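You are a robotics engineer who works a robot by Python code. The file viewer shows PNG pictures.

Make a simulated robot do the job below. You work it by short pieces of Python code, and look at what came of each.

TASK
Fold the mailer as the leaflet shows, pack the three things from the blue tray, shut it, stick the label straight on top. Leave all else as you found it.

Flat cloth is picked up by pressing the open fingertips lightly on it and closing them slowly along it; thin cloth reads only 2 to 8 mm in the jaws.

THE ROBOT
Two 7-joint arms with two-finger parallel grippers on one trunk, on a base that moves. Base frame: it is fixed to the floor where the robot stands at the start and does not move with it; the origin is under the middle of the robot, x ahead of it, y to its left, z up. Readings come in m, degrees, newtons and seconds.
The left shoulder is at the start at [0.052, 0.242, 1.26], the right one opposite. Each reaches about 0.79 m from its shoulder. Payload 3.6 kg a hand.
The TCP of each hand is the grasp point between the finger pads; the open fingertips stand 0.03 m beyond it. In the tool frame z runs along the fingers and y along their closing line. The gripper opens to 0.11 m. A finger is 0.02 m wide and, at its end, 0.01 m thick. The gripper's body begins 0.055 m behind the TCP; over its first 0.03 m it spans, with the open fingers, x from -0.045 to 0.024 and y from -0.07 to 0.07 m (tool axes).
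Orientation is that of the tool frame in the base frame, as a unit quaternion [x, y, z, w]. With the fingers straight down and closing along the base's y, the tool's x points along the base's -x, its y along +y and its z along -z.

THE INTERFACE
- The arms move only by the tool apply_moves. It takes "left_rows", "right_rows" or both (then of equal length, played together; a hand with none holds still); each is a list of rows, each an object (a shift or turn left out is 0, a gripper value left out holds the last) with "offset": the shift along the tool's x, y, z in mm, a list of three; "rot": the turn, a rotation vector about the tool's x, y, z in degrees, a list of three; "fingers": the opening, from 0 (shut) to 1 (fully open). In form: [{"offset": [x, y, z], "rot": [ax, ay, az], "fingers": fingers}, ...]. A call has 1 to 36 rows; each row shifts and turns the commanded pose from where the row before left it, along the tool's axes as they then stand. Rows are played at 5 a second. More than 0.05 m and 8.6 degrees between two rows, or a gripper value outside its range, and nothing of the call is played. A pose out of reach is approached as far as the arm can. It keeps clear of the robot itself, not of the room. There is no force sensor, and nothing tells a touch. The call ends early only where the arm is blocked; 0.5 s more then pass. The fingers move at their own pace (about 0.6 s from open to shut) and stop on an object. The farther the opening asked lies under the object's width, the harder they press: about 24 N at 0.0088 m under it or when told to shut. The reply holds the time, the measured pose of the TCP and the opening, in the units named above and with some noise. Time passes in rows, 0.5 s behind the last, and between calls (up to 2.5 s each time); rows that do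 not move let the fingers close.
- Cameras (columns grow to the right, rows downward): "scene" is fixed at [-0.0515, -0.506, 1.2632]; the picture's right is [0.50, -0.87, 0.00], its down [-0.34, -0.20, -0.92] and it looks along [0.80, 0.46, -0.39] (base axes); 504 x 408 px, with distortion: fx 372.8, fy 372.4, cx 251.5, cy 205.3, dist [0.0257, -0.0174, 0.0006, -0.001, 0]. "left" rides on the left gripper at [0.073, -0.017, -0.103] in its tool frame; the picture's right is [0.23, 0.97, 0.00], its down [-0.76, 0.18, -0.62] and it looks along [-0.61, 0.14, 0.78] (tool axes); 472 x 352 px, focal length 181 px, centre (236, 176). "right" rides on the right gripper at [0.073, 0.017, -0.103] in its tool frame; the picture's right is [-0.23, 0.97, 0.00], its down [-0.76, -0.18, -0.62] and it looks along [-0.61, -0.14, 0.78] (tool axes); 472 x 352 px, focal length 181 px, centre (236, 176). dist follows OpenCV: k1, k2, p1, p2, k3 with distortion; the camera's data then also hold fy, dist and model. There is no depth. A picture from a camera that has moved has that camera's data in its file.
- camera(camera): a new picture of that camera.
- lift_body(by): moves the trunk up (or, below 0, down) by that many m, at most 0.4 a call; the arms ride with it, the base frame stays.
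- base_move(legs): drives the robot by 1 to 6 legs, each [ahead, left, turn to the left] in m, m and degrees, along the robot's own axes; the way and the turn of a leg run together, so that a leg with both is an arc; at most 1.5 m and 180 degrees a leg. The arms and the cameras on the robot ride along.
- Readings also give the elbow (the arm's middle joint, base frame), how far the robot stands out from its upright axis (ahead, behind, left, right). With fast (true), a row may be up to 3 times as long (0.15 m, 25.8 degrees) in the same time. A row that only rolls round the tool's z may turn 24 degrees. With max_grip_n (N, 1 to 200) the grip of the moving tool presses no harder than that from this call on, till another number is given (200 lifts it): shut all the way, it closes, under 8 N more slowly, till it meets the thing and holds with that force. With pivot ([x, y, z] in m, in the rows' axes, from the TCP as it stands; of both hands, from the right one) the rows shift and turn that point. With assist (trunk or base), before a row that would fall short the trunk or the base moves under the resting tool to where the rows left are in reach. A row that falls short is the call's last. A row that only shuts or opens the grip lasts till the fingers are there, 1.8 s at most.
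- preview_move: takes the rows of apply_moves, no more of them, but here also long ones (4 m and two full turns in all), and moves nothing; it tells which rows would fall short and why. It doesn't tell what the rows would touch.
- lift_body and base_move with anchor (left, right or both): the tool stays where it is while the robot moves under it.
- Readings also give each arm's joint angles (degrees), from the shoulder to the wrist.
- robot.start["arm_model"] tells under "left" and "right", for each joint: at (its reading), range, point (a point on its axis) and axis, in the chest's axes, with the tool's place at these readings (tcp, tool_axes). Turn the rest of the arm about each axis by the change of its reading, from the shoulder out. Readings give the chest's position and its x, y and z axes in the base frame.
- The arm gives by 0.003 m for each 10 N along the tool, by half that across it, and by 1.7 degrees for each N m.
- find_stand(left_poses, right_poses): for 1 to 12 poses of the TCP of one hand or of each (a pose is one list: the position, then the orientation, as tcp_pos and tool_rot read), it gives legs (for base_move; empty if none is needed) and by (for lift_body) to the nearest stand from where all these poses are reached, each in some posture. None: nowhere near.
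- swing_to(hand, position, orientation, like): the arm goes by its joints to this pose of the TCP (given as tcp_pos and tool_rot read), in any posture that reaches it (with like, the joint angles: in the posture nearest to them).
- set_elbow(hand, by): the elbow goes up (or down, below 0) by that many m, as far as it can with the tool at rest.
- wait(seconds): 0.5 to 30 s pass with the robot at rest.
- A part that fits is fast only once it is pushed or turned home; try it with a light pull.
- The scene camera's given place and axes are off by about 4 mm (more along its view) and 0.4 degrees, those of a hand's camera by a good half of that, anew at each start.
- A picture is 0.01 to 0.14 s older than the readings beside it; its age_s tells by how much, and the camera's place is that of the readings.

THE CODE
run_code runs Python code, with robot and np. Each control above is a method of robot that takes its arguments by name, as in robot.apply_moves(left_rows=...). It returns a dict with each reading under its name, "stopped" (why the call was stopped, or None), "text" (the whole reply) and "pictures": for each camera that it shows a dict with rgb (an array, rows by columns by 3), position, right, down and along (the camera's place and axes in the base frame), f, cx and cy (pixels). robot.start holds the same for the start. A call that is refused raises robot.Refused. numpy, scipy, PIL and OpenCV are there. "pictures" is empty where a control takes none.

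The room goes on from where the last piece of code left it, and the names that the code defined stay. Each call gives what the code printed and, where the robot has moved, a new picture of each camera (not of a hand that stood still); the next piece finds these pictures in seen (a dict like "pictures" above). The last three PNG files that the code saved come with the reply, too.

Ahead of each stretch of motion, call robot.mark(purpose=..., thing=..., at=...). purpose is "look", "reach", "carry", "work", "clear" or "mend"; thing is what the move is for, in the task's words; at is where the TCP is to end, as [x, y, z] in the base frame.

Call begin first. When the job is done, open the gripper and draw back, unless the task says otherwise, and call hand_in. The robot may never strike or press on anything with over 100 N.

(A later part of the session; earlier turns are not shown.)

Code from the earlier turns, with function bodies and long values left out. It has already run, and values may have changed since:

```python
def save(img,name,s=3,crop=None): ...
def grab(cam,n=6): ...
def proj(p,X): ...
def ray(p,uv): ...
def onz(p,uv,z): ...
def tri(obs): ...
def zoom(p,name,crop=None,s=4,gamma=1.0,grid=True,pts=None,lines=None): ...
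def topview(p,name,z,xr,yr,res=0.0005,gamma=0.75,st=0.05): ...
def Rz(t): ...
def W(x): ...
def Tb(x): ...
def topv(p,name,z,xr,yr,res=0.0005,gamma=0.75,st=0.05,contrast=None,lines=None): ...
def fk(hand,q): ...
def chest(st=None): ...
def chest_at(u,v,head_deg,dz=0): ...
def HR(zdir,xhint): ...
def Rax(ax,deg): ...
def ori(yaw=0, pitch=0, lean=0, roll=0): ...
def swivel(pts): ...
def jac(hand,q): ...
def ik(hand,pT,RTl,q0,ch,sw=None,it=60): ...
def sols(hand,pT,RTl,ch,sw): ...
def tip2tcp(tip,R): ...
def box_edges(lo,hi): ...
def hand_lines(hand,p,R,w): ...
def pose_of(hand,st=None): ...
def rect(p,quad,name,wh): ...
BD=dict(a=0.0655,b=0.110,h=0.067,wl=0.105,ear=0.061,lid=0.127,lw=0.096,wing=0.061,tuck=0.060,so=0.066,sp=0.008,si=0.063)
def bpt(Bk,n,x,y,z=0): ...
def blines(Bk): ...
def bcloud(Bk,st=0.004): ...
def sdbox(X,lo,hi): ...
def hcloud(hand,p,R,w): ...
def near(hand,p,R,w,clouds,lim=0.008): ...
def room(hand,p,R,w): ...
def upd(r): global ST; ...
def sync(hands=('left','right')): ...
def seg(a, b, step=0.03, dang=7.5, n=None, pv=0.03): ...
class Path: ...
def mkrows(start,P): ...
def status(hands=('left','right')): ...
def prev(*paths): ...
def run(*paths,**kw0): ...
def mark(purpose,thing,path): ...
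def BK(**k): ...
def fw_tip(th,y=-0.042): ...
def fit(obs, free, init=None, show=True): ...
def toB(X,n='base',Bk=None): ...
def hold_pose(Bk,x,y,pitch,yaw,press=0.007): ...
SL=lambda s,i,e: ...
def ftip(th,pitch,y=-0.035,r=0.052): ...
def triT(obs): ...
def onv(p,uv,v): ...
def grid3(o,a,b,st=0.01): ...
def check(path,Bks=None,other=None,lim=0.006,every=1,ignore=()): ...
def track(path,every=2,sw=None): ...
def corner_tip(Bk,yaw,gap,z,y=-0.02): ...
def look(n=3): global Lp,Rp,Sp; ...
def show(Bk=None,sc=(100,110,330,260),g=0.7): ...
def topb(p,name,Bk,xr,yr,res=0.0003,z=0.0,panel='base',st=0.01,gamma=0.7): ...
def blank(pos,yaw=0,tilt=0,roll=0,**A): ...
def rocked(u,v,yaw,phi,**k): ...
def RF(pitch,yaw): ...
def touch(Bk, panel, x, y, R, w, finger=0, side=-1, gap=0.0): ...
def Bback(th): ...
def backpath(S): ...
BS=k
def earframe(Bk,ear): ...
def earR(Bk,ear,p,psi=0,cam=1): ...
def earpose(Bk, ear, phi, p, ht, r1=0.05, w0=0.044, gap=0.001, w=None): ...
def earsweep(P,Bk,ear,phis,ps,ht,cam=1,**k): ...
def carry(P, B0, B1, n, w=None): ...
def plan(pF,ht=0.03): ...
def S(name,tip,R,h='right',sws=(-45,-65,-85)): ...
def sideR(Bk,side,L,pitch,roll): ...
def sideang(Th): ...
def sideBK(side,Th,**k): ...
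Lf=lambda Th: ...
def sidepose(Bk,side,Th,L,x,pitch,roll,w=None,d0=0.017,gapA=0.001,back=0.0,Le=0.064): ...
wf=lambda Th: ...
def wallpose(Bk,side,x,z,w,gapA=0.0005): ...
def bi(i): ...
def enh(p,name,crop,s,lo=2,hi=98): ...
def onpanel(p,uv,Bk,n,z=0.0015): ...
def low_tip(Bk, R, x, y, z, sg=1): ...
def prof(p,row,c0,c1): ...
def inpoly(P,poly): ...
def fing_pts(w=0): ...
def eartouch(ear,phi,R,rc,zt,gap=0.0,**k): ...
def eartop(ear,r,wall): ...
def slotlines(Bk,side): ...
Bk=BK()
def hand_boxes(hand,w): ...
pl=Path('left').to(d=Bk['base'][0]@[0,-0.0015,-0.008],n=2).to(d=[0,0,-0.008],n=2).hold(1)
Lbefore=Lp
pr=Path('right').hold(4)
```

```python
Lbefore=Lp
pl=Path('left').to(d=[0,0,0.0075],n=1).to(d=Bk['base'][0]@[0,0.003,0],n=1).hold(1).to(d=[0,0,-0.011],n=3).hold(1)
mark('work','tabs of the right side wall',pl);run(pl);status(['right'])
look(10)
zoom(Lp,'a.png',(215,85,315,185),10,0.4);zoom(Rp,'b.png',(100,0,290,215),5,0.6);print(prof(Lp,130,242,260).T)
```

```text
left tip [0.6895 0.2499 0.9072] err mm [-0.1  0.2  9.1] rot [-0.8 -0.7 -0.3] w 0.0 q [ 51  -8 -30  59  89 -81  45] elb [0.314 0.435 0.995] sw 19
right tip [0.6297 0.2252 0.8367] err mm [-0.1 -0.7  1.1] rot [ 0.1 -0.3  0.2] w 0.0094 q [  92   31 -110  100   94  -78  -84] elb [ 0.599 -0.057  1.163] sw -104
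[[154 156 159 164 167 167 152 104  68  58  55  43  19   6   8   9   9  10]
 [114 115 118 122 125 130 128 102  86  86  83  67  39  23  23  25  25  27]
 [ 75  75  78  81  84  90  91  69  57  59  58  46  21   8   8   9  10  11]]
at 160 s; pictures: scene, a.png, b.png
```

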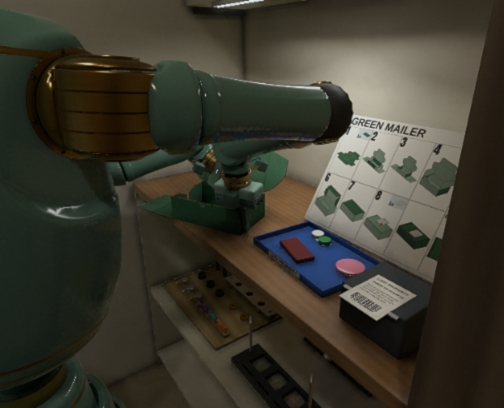

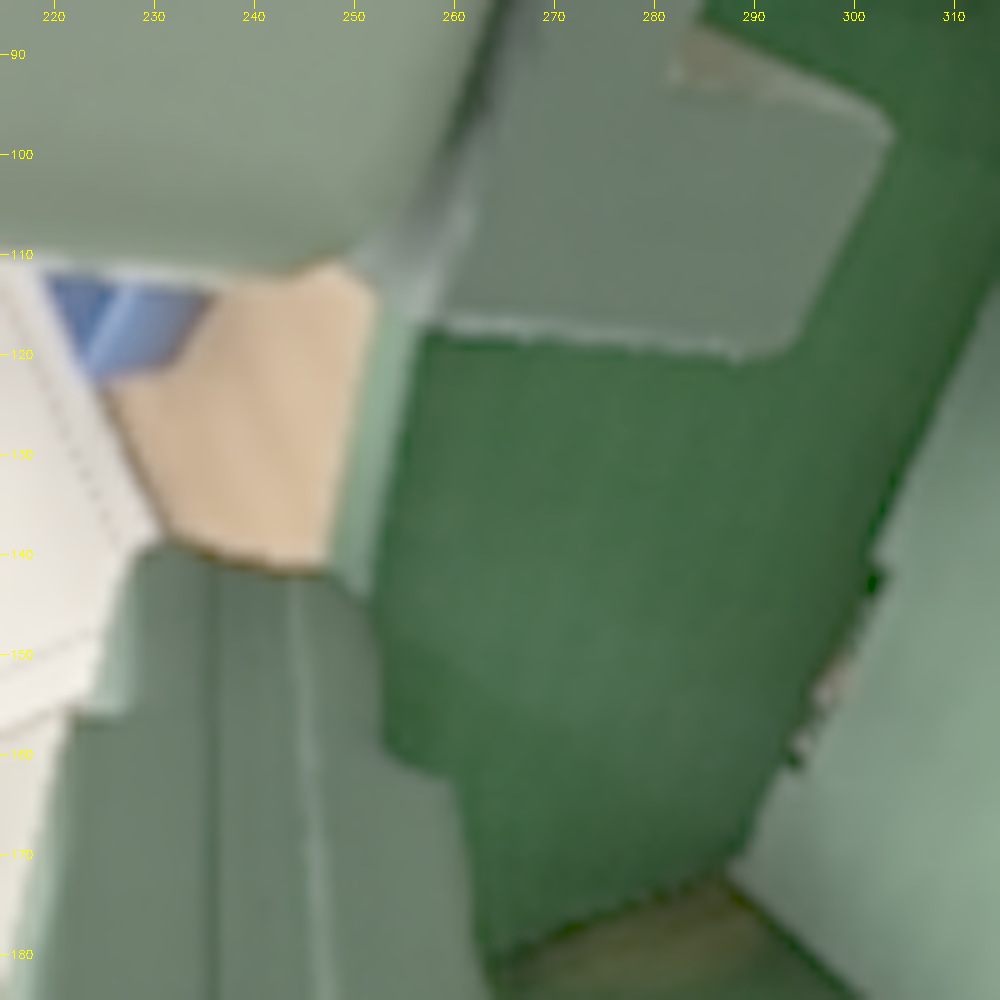

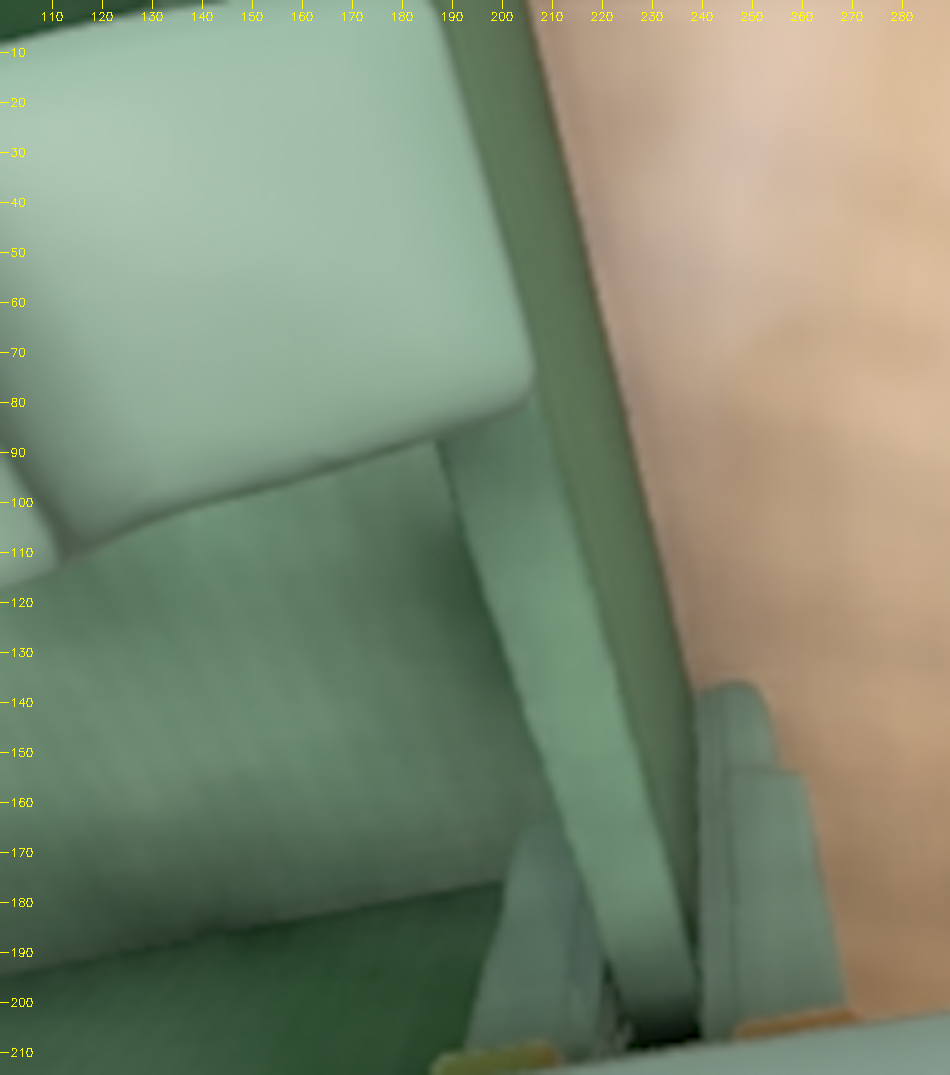

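```python
look(1)
print(status())
from PIL import Image
for n,p in (('a',Sp),('b',Rp),('c',Lp)):
    im=Image.fromarray(np.asarray(p['rgb']).astype(np.uint8))
    im=im.resize((im.width*2,im.height*2),Image.LANCZOS); im.save(n+'.png')
print(BS)
print(BD)
import inspect
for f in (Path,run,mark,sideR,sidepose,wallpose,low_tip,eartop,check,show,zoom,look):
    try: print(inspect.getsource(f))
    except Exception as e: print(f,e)
```

```text
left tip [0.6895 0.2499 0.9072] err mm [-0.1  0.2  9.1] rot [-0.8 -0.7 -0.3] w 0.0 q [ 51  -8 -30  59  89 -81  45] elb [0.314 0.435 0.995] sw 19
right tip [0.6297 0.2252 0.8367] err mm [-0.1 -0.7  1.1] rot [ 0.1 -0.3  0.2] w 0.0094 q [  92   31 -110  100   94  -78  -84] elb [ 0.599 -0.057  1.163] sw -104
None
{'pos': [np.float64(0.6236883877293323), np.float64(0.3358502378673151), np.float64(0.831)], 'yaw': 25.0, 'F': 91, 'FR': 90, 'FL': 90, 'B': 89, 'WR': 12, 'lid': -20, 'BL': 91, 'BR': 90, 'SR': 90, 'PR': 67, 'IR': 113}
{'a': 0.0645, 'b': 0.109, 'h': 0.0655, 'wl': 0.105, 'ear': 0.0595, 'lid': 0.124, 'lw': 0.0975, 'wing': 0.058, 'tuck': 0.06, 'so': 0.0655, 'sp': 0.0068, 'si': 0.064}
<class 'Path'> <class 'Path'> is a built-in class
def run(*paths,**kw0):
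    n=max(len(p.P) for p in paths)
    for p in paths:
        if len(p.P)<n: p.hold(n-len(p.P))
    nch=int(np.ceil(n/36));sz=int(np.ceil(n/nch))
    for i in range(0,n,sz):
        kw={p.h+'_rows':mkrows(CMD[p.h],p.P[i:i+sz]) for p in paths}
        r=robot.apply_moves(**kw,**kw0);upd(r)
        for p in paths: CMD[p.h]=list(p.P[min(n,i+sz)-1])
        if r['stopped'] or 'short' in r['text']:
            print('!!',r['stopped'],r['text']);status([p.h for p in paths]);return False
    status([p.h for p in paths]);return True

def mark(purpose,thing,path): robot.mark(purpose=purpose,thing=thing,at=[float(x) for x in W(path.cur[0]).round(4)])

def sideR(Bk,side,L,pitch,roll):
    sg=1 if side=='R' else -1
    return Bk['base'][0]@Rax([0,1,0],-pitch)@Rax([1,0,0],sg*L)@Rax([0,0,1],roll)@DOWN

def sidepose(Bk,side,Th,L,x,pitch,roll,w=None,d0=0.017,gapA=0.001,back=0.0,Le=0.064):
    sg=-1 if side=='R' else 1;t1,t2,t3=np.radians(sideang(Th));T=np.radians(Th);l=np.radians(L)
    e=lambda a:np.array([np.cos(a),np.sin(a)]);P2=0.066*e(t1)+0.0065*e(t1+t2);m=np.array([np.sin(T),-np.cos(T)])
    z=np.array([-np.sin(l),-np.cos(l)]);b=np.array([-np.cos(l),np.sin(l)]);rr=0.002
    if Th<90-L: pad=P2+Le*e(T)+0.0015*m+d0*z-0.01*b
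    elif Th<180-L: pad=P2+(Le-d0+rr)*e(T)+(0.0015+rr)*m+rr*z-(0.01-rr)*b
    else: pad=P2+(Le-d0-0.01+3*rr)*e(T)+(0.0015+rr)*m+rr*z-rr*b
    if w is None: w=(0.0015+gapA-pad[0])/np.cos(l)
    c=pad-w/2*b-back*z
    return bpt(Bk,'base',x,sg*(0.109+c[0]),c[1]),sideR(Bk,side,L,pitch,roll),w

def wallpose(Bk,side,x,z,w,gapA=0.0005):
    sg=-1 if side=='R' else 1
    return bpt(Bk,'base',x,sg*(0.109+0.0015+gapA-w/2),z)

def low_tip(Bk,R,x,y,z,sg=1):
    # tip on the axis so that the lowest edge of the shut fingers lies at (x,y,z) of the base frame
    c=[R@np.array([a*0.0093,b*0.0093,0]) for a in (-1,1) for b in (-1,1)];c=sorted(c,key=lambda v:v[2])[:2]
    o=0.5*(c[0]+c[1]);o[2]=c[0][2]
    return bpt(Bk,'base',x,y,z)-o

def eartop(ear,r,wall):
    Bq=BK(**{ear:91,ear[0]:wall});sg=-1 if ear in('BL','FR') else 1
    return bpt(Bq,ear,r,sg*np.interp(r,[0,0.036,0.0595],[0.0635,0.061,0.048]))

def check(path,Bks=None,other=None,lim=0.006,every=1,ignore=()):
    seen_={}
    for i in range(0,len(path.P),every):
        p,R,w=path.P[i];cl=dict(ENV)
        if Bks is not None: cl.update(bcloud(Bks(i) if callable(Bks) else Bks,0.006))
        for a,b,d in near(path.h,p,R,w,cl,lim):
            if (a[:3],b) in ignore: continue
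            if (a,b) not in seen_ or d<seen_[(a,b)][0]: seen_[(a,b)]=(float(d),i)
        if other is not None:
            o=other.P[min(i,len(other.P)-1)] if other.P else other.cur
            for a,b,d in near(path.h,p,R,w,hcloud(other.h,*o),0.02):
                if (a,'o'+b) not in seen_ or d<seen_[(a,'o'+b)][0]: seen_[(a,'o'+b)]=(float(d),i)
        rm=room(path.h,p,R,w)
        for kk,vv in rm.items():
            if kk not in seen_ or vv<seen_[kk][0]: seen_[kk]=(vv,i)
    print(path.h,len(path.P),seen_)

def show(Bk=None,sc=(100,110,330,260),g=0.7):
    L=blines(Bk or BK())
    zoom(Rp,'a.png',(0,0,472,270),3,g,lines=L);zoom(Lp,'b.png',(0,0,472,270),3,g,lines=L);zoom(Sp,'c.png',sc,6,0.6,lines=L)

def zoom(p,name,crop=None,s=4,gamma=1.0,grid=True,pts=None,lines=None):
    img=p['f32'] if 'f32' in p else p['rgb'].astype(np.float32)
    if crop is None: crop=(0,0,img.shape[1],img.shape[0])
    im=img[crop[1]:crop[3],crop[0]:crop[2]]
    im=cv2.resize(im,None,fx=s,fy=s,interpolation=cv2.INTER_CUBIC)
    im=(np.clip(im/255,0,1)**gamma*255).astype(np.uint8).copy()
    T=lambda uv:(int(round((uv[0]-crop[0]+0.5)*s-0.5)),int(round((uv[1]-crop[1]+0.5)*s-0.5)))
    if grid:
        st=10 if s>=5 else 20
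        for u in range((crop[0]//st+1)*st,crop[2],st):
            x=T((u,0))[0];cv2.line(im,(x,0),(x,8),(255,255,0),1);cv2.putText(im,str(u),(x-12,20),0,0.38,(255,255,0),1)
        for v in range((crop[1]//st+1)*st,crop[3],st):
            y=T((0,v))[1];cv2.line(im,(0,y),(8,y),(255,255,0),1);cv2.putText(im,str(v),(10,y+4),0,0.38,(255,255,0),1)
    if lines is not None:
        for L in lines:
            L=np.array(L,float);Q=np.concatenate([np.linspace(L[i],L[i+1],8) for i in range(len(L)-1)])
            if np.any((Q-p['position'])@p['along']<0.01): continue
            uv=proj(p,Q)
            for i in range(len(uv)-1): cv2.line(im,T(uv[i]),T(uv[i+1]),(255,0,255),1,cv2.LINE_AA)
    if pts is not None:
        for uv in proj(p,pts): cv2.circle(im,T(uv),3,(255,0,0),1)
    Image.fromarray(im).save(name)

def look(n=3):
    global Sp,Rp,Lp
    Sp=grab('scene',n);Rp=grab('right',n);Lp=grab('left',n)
at 160 s; pictures: a.png, b.png, c.png
```

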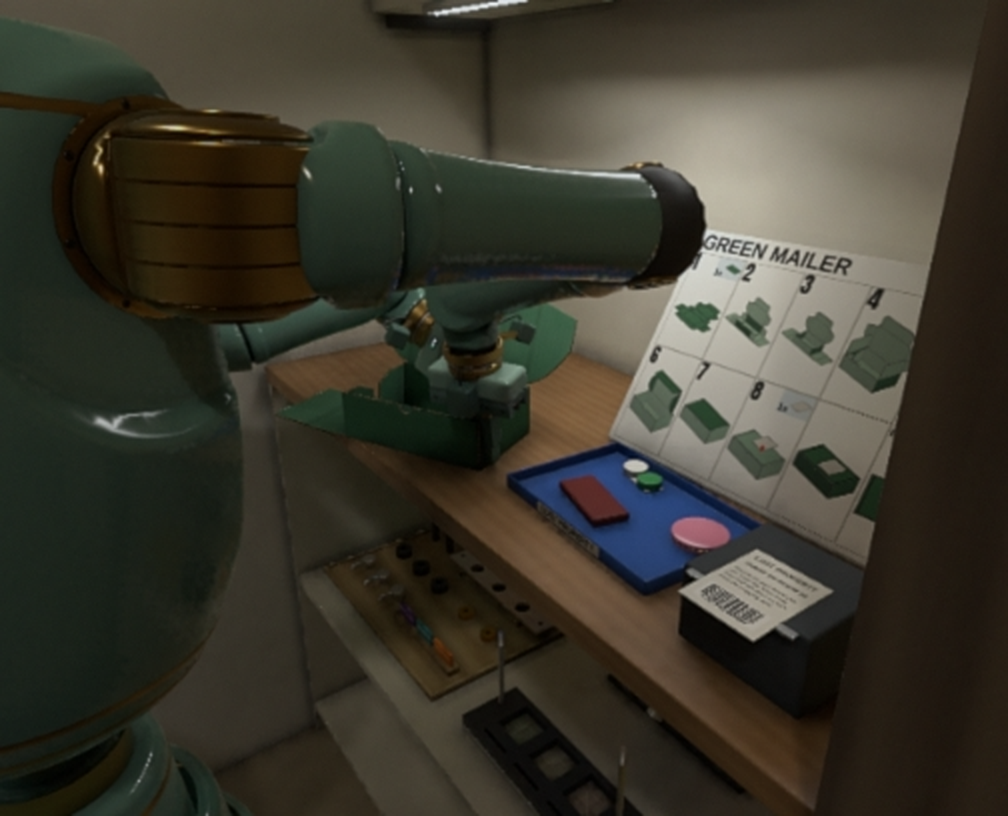

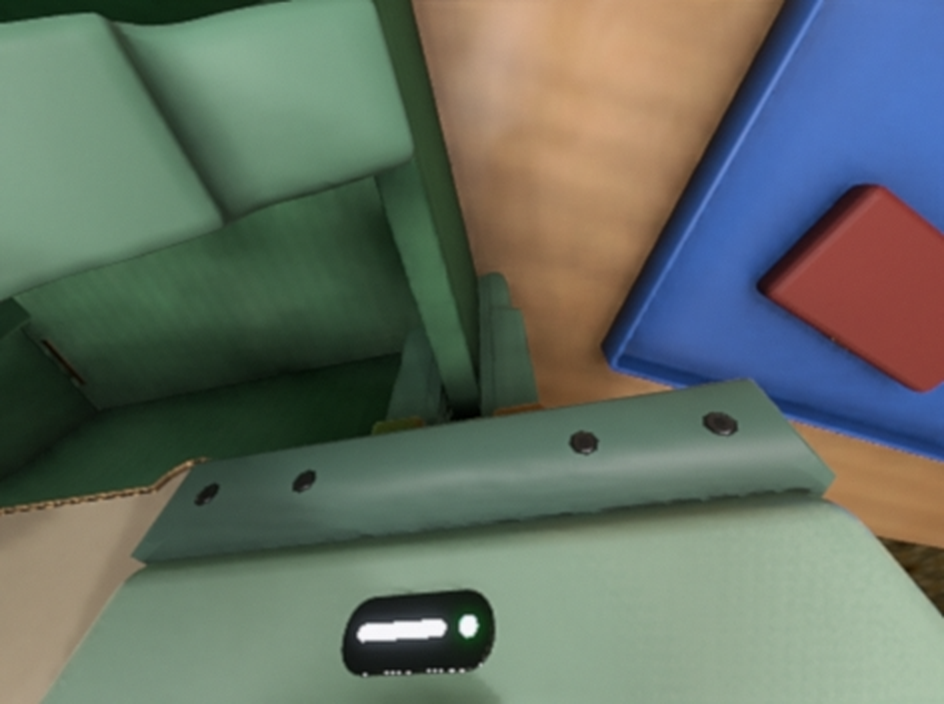

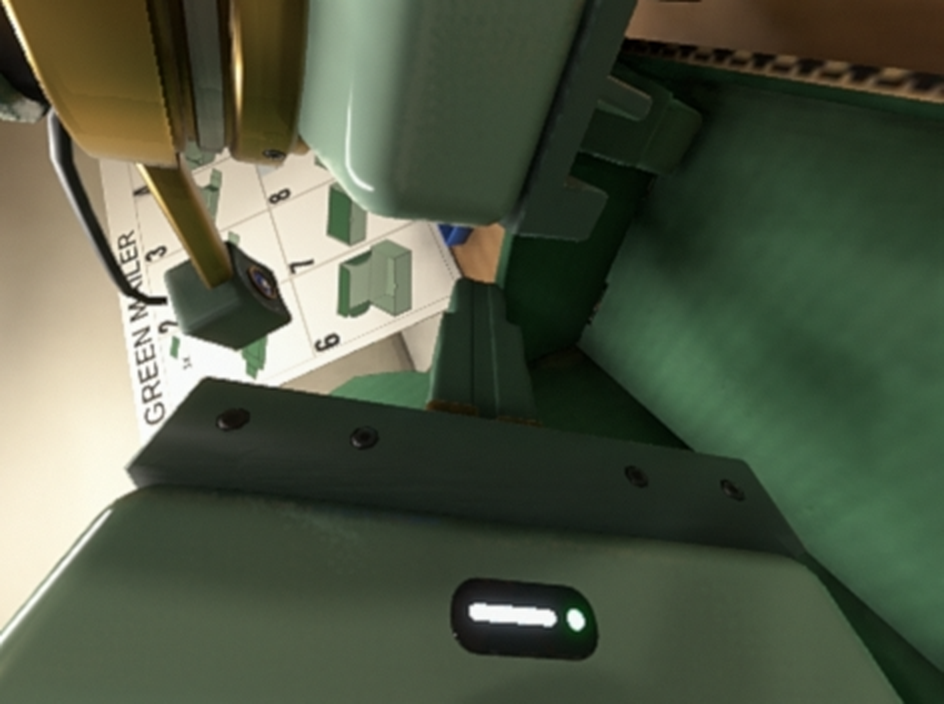

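```python
look(4)
Lref=Lp;Rref=Rp
zoom(Lp,'a.png',(220,70,350,200),8,0.55)
zoom(Rp,'b.png',(160,50,290,220),6,0.7)
```

```text
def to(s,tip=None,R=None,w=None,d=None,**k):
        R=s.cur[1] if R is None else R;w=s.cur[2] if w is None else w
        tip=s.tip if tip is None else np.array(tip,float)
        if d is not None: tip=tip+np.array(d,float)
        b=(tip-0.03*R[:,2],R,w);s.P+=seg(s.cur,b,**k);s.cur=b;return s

at 160 s; pictures: a.png, b.png
```

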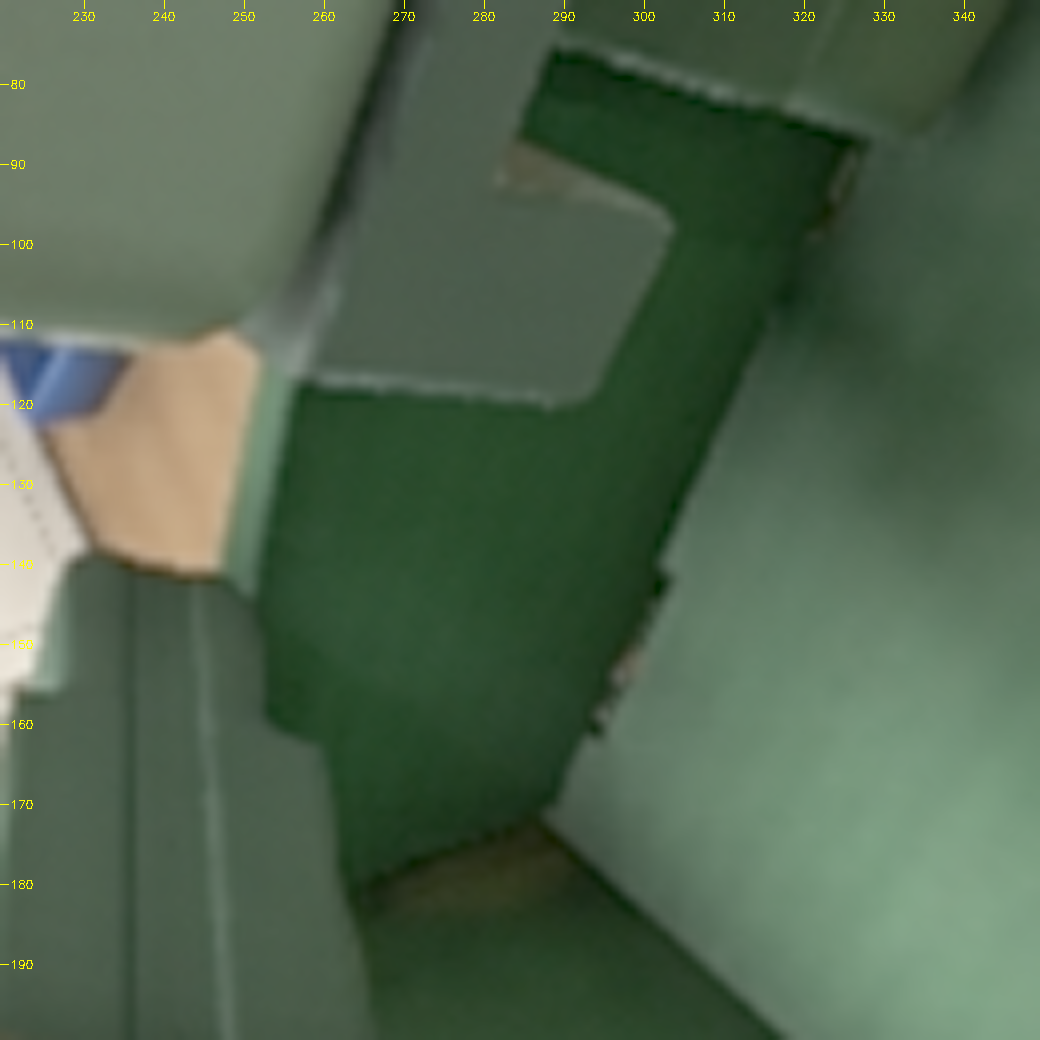

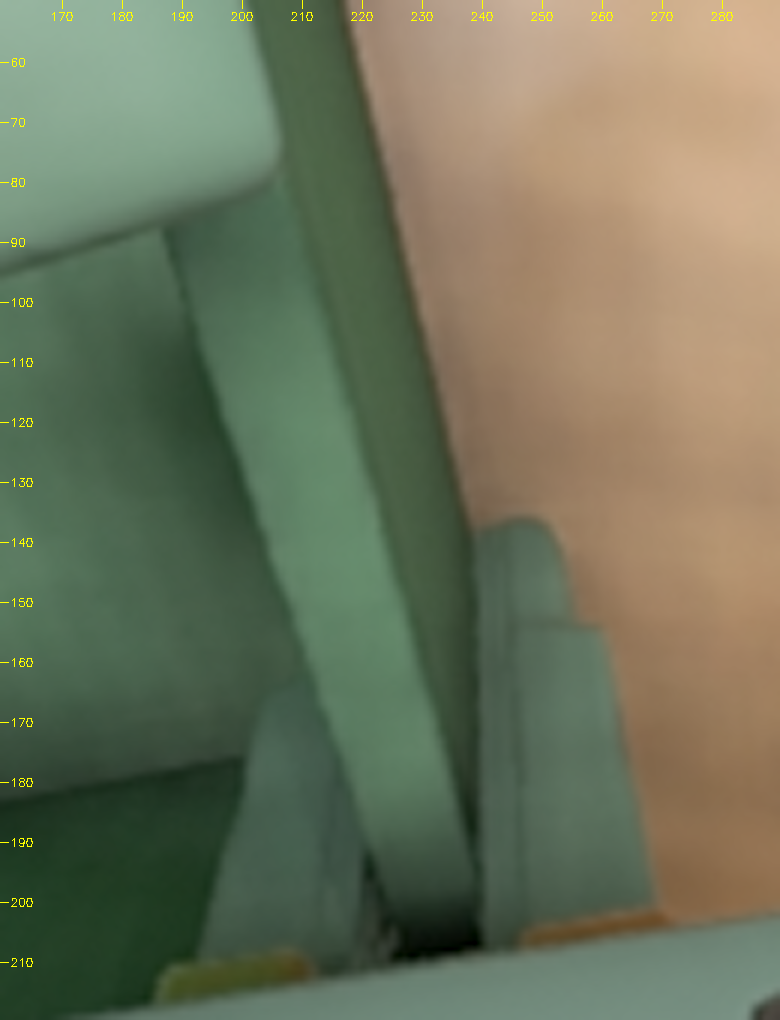

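```python
r=Path('right').grip(0.018).hold(2)
mark('work','mailer right side wall',r)
run(r,max_grip_n=200)
look(4)
zoom(Lp,'a.png',(220,70,350,200),8,0.55)
zoom(Rp,'b.png',(160,50,290,220),6,0.7)
```

```text
right tip [0.6305 0.2251 0.8365] err mm [ 0.8 -0.9  0.9] rot [ 0.1 -0.3  0.2] w 0.0184 q [  92   31 -110  100   94  -78  -84] elb [ 0.597 -0.056  1.161] sw -105
at 161 s; pictures: scene, right, a.png, b.png
```

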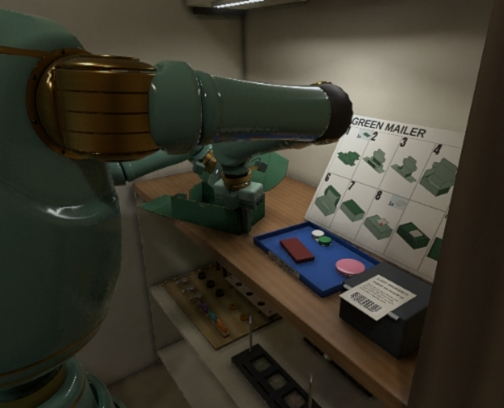

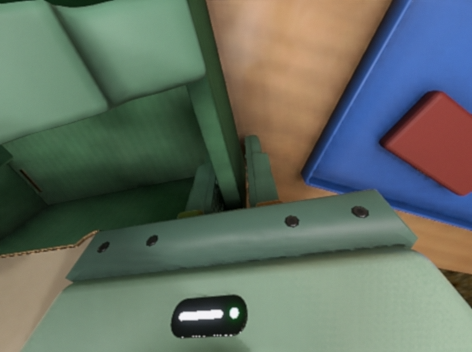

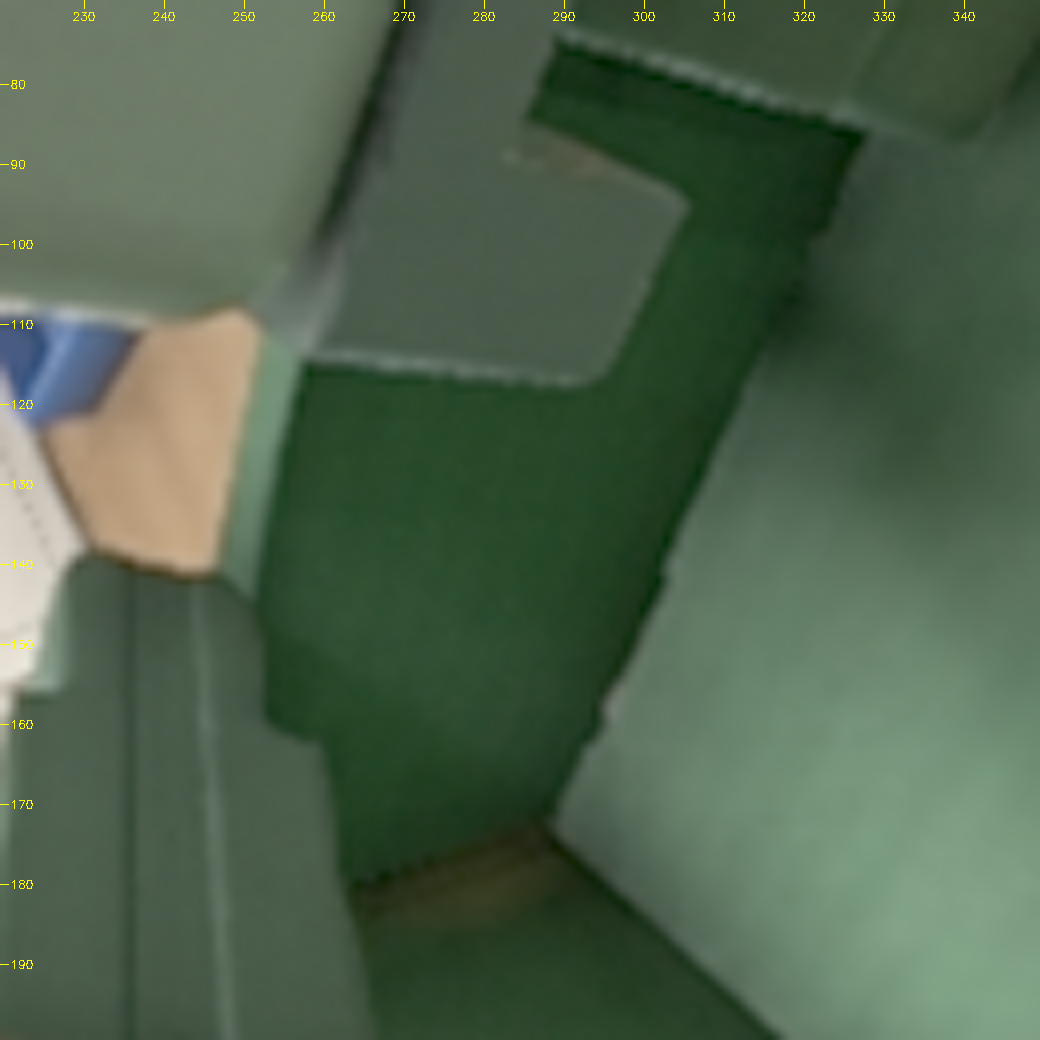

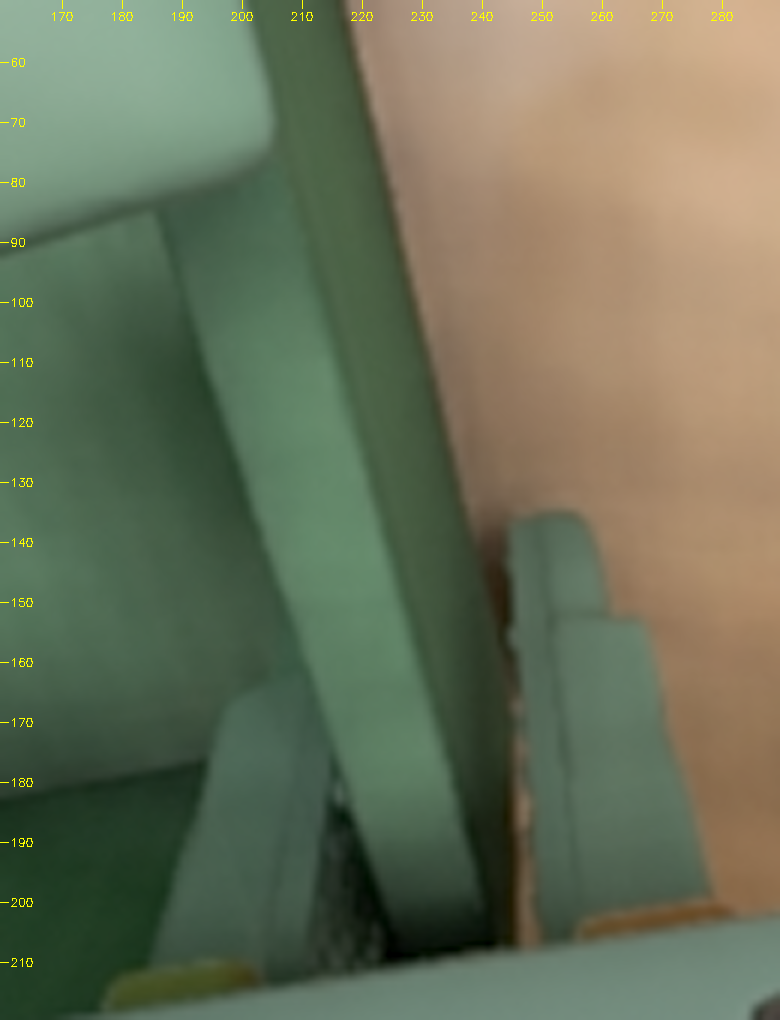

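```python
BS['PR']=90;BS['IR']=90
Bk=BK();Rb=Bk['base'][0]
pl=Path('left').to(d=Rb@[0,0.004,0.016],n=2).to(d=Rb@[-0.002,0.012,0.012],n=1)
mark('clear','right side wall of the mailer',pl);run(pl);status(['right'])
look(6)
zoom(Lp,'a.png',(220,70,350,200),8,0.55)
zoom(Rp,'b.png',(100,0,290,220),5,0.7)
```

```text
left tip [0.6795 0.2633 0.9264] err mm [-1.5 -0.   0.3] rot [ 0.1 -0.  -0.1] w 0.0 q [ 50  -5 -29  67  90 -87  52] elb [0.308 0.447 0.988] sw 19
right tip [0.63   0.2254 0.8363] err mm [ 0.2 -0.6  0.7] rot [ 0.1 -0.2  0.2] w 0.0184 q [  92   31 -110  100   94  -78  -84] elb [ 0.597 -0.056  1.161] sw -105
at 163 s; pictures: scene, left, a.png, b.png
```

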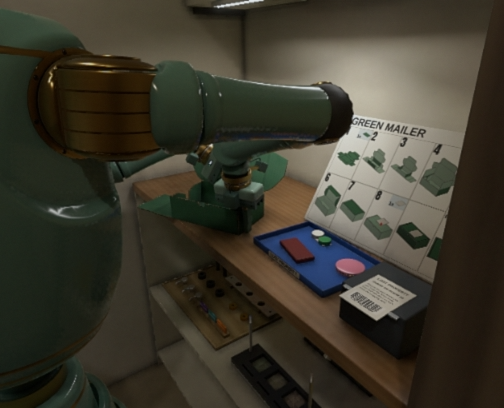

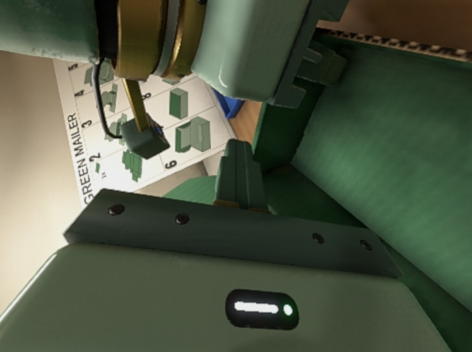

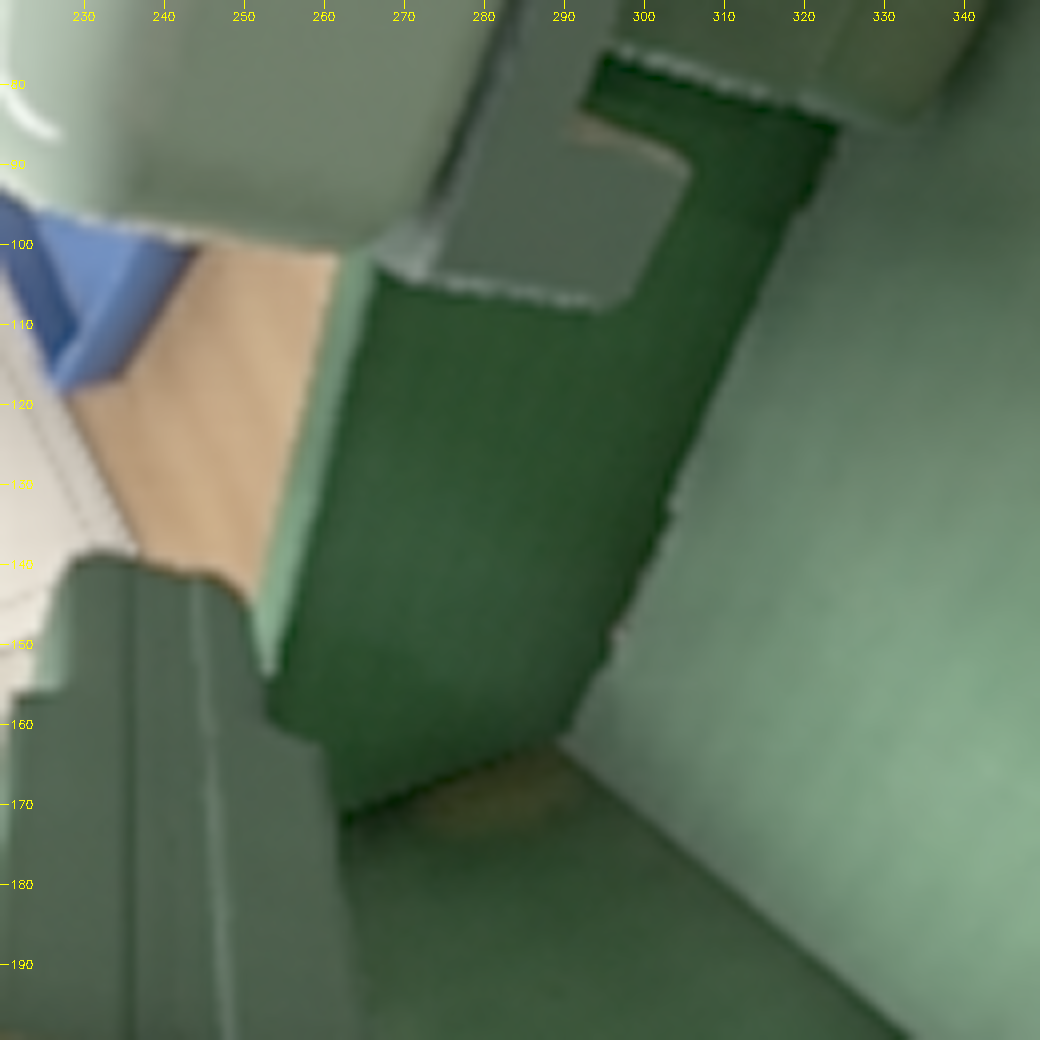

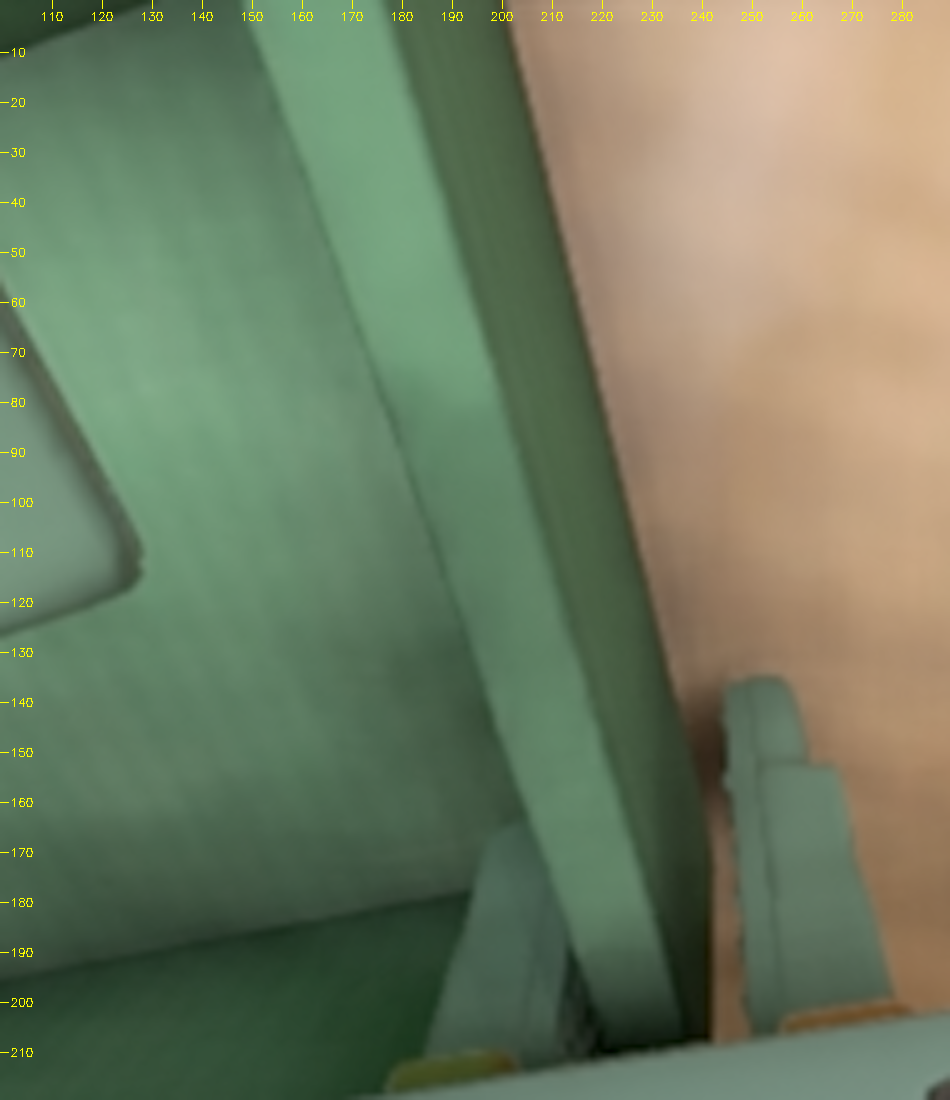

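```python
Bk=BK();Rb=Bk['base'][0];xs=-0.036
yR=np.array([0.6297,0.2252,0.8367])   # centre of right wall as pinched
t0=Path('right').tip;print(t0,toB(t0,'base',Bk),toB(yR,'base',Bk))
c0=toB(yR,'base',Bk)
Rr=sideR(Bk,'R',2,9,180)
pr=Path('right').hold(6)
for w,s in ((0.045,0.005),(0.075,0.018),(0.095,0.032),(0.095,0.041)):
    pr.to(bpt(Bk,'base',c0[0],c0[1]+s,0.0075),Rr,w,n=1)
pr.to(bpt(Bk,'base',c0[0],c0[1]+0.041,-0.002),n=2)
ts,Rs,_=sidepose(Bk,'L',0,43,xs,7,0,w=0)
ts=ts+Rb@[0,0.003,-0.002]
pl=Path('left').via([bpt(Bk,'base',0.0,0.05,0.115),bpt(Bk,'base',-0.03,0.2,0.11),ts-0.045*Rs[:,2]+Rb@[0,0.004,0.003]],Rs,0.0,n=13)
pl2=Path('left',pl.cur).to(ts,n=2)
print(ts,pl.tip)
check(pl,Bk,pr,lim=0.012);check(pl2,Bk,None,lim=0.008);check(pr,Bk,pl,lim=0.004);track(pl);track(pr);prev(pl)
```

```text
[0.6297 0.226  0.8356] [-0.041  -0.1022  0.0046] [-0.0413 -0.1028  0.0057]
[0.4878 0.542  0.8082] [0.4696 0.5717 0.8439]
left 13 {'table': (89, 0), 'wall': (-21, 12)}
left 2 {'table': (8170, 0), 'wall': (-6, 0), ('tipm', 'IL'): (4.0, 1), ('finm', 'IL'): (6.6, 1)}
right 12 {('tipp', 'base'): (0.3, 10), ('tipm', 'base'): (-1.1, 11), ('finm', 'F'): (0.7, 11), ('tipp', 'SR'): (0.3, 9), ('finp', 'SR'): (1.2, 9), ('finp', 'PR'): (2.2, 0), 'table': (-5, 11), 'wall': (428, 9)}
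left ik err 0.000 min [  28.   -2.  -27.   72.   91. -127.   49.] max [ 49.  23.   3.  95. 114. -91.  68.] end [  28.   23.    3.   86.  110. -126.   49.] elbow vmax 0.552 zmin 0.940
right ik err 0.000 min [  91.   25. -110.   96.   93.  -78.  -85.] max [  93.   32. -110.  100.   94.  -75.  -81.] end [  91.   25. -110.   96.   93.  -76.  -82.] elbow vmax -0.026 zmin 1.157
left 13 every row is in reach
at 163 s; pictures: scene
```

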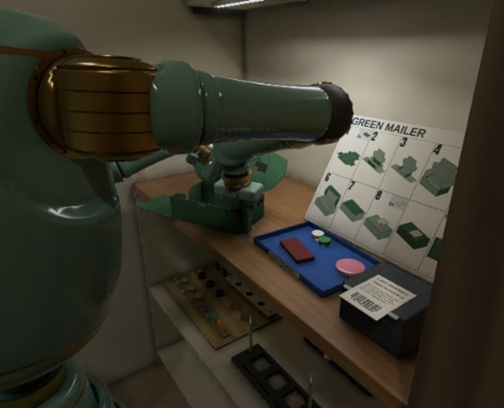

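```python
pr=Path('right').hold(6)
for w,s,dx in ((0.045,0.005,0.001),(0.075,0.018,0.003),(0.095,0.032,0.005),(0.095,0.0405,0.005)):
    pr.to(bpt(Bk,'base',c0[0]+dx,c0[1]+s,0.0075),Rr,w,n=1)
pr.to(bpt(Bk,'base',c0[0]+0.005,c0[1]+0.0405,-0.002),n=2)
LfL=lambda Th:np.interp(Th,[0,22,60,150,182,210,240,265],[35,36,45,47,37,26,13,2])
ts,Rs,_=sidepose(Bk,'L',0,35,xs,7,0,w=0)
ts=ts+Rb@[0,0.002,-0.002]
pl=Path('left').via([bpt(Bk,'base',0.0,0.05,0.115),bpt(Bk,'base',-0.03,0.19,0.10),ts-0.04*Rs[:,2]+Rb@[0,0.003,0.0]],Rs,0.0,n=13,rs=(0,0.9))
pl2=Path('left',pl.cur).to(ts,n=2)
print(ts,pl.tip)
check(pl,Bk,pr,lim=0.012);check(pl2,Bk,None,lim=0.008);check(pr,Bk,pl,lim=0.004);track(pl)
p2=Path('left',pl2.cur);THs=[0,5,12,22,34,47,60,74,88,102,116,130,143,156]
for Th in THs:
    t,R,w=sidepose(Bk,'L',Th,LfL(Th),xs,7,0,w=wf(Th));p2.to(t,R,w,n=1)
check(p2,lambda i:sideBK('L',THs[i]),Path('right',pr.cur),lim=0.008)
print([room('left',*p)['wall'] for p in pl.P+pl2.P+p2.P])
```

```text
[0.4871 0.5435 0.8078] [0.4725 0.5654 0.8404]
left 13 {'table': (84, 8), 'wall': (10, 12)}
left 2 {('tipm', 'IL'): (3.2, 1), 'table': (8170, 0), 'wall': (21, 0), ('finm', 'IL'): (5.2, 1)}
right 12 {('tipp', 'base'): (0.8, 10), ('tipm', 'base'): (-0.9, 11), ('finm', 'F'): (2.1, 0), ('tipp', 'SR'): (0.8, 9), ('finp', 'SR'): (1.7, 9), ('finp', 'PR'): (2.2, 0), 'table': (-5, 11), 'wall': (427, 9)}
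left ik err 0.000 min [  28.   -2.  -28.   72.   91. -131.   54.] max [ 49.  21.   0.  97. 109. -92.  73.] end [  28.   21.    0.   91.  103. -128.   54.] elbow vmax 0.545 zmin 0.937
left 14 {('tipm', 'IL'): (0.4, 0), ('finm', 'IL'): (5.7, 0), 'table': (35, 13), 'wall': (33, 1), ('tipp', 'SL'): (5.2, 13)}
[228, 207, 186, 165, 145, 126, 107, 88, 71, 56, 42, 28, 10, 21, 32, 34, 33, 34, 37, 37, 40, 41, 53, 67, 82, 97, 113, 127, 142]
at 163 s; pictures: none, as the robot has not moved
```

```python
pl=Path('left').via([bpt(Bk,'base',0.0,0.05,0.115),bpt(Bk,'base',-0.03,0.19,0.095),ts-0.035*Rs[:,2]+Rb@[0,0.002,0.0]],Rs,0.0,n=13,rs=(0,0.85))
mark('reach','left side wall of the mailer',pl);run(pl,pr)
look(4);show(BK())
```

```text
left tip [0.4742 0.5633 0.8368] err mm [-0.4  1.2  0.5] rot [-0.3  0.1 -0.3] w 0.0 q [  31   36  -17   91  106 -105   49] elb [0.122 0.599 0.974] sw 41
right tip [0.6182 0.2647 0.8327] err mm [1.1 0.6 3.7] rot [-0.3  0.   0.2] w 0.0952 q [  91   25 -109   95   94  -77  -83] elb [ 0.594 -0.028  1.156] sw -104
at 166 s; pictures: scene, right, left, a.png, b.png, c.png
```

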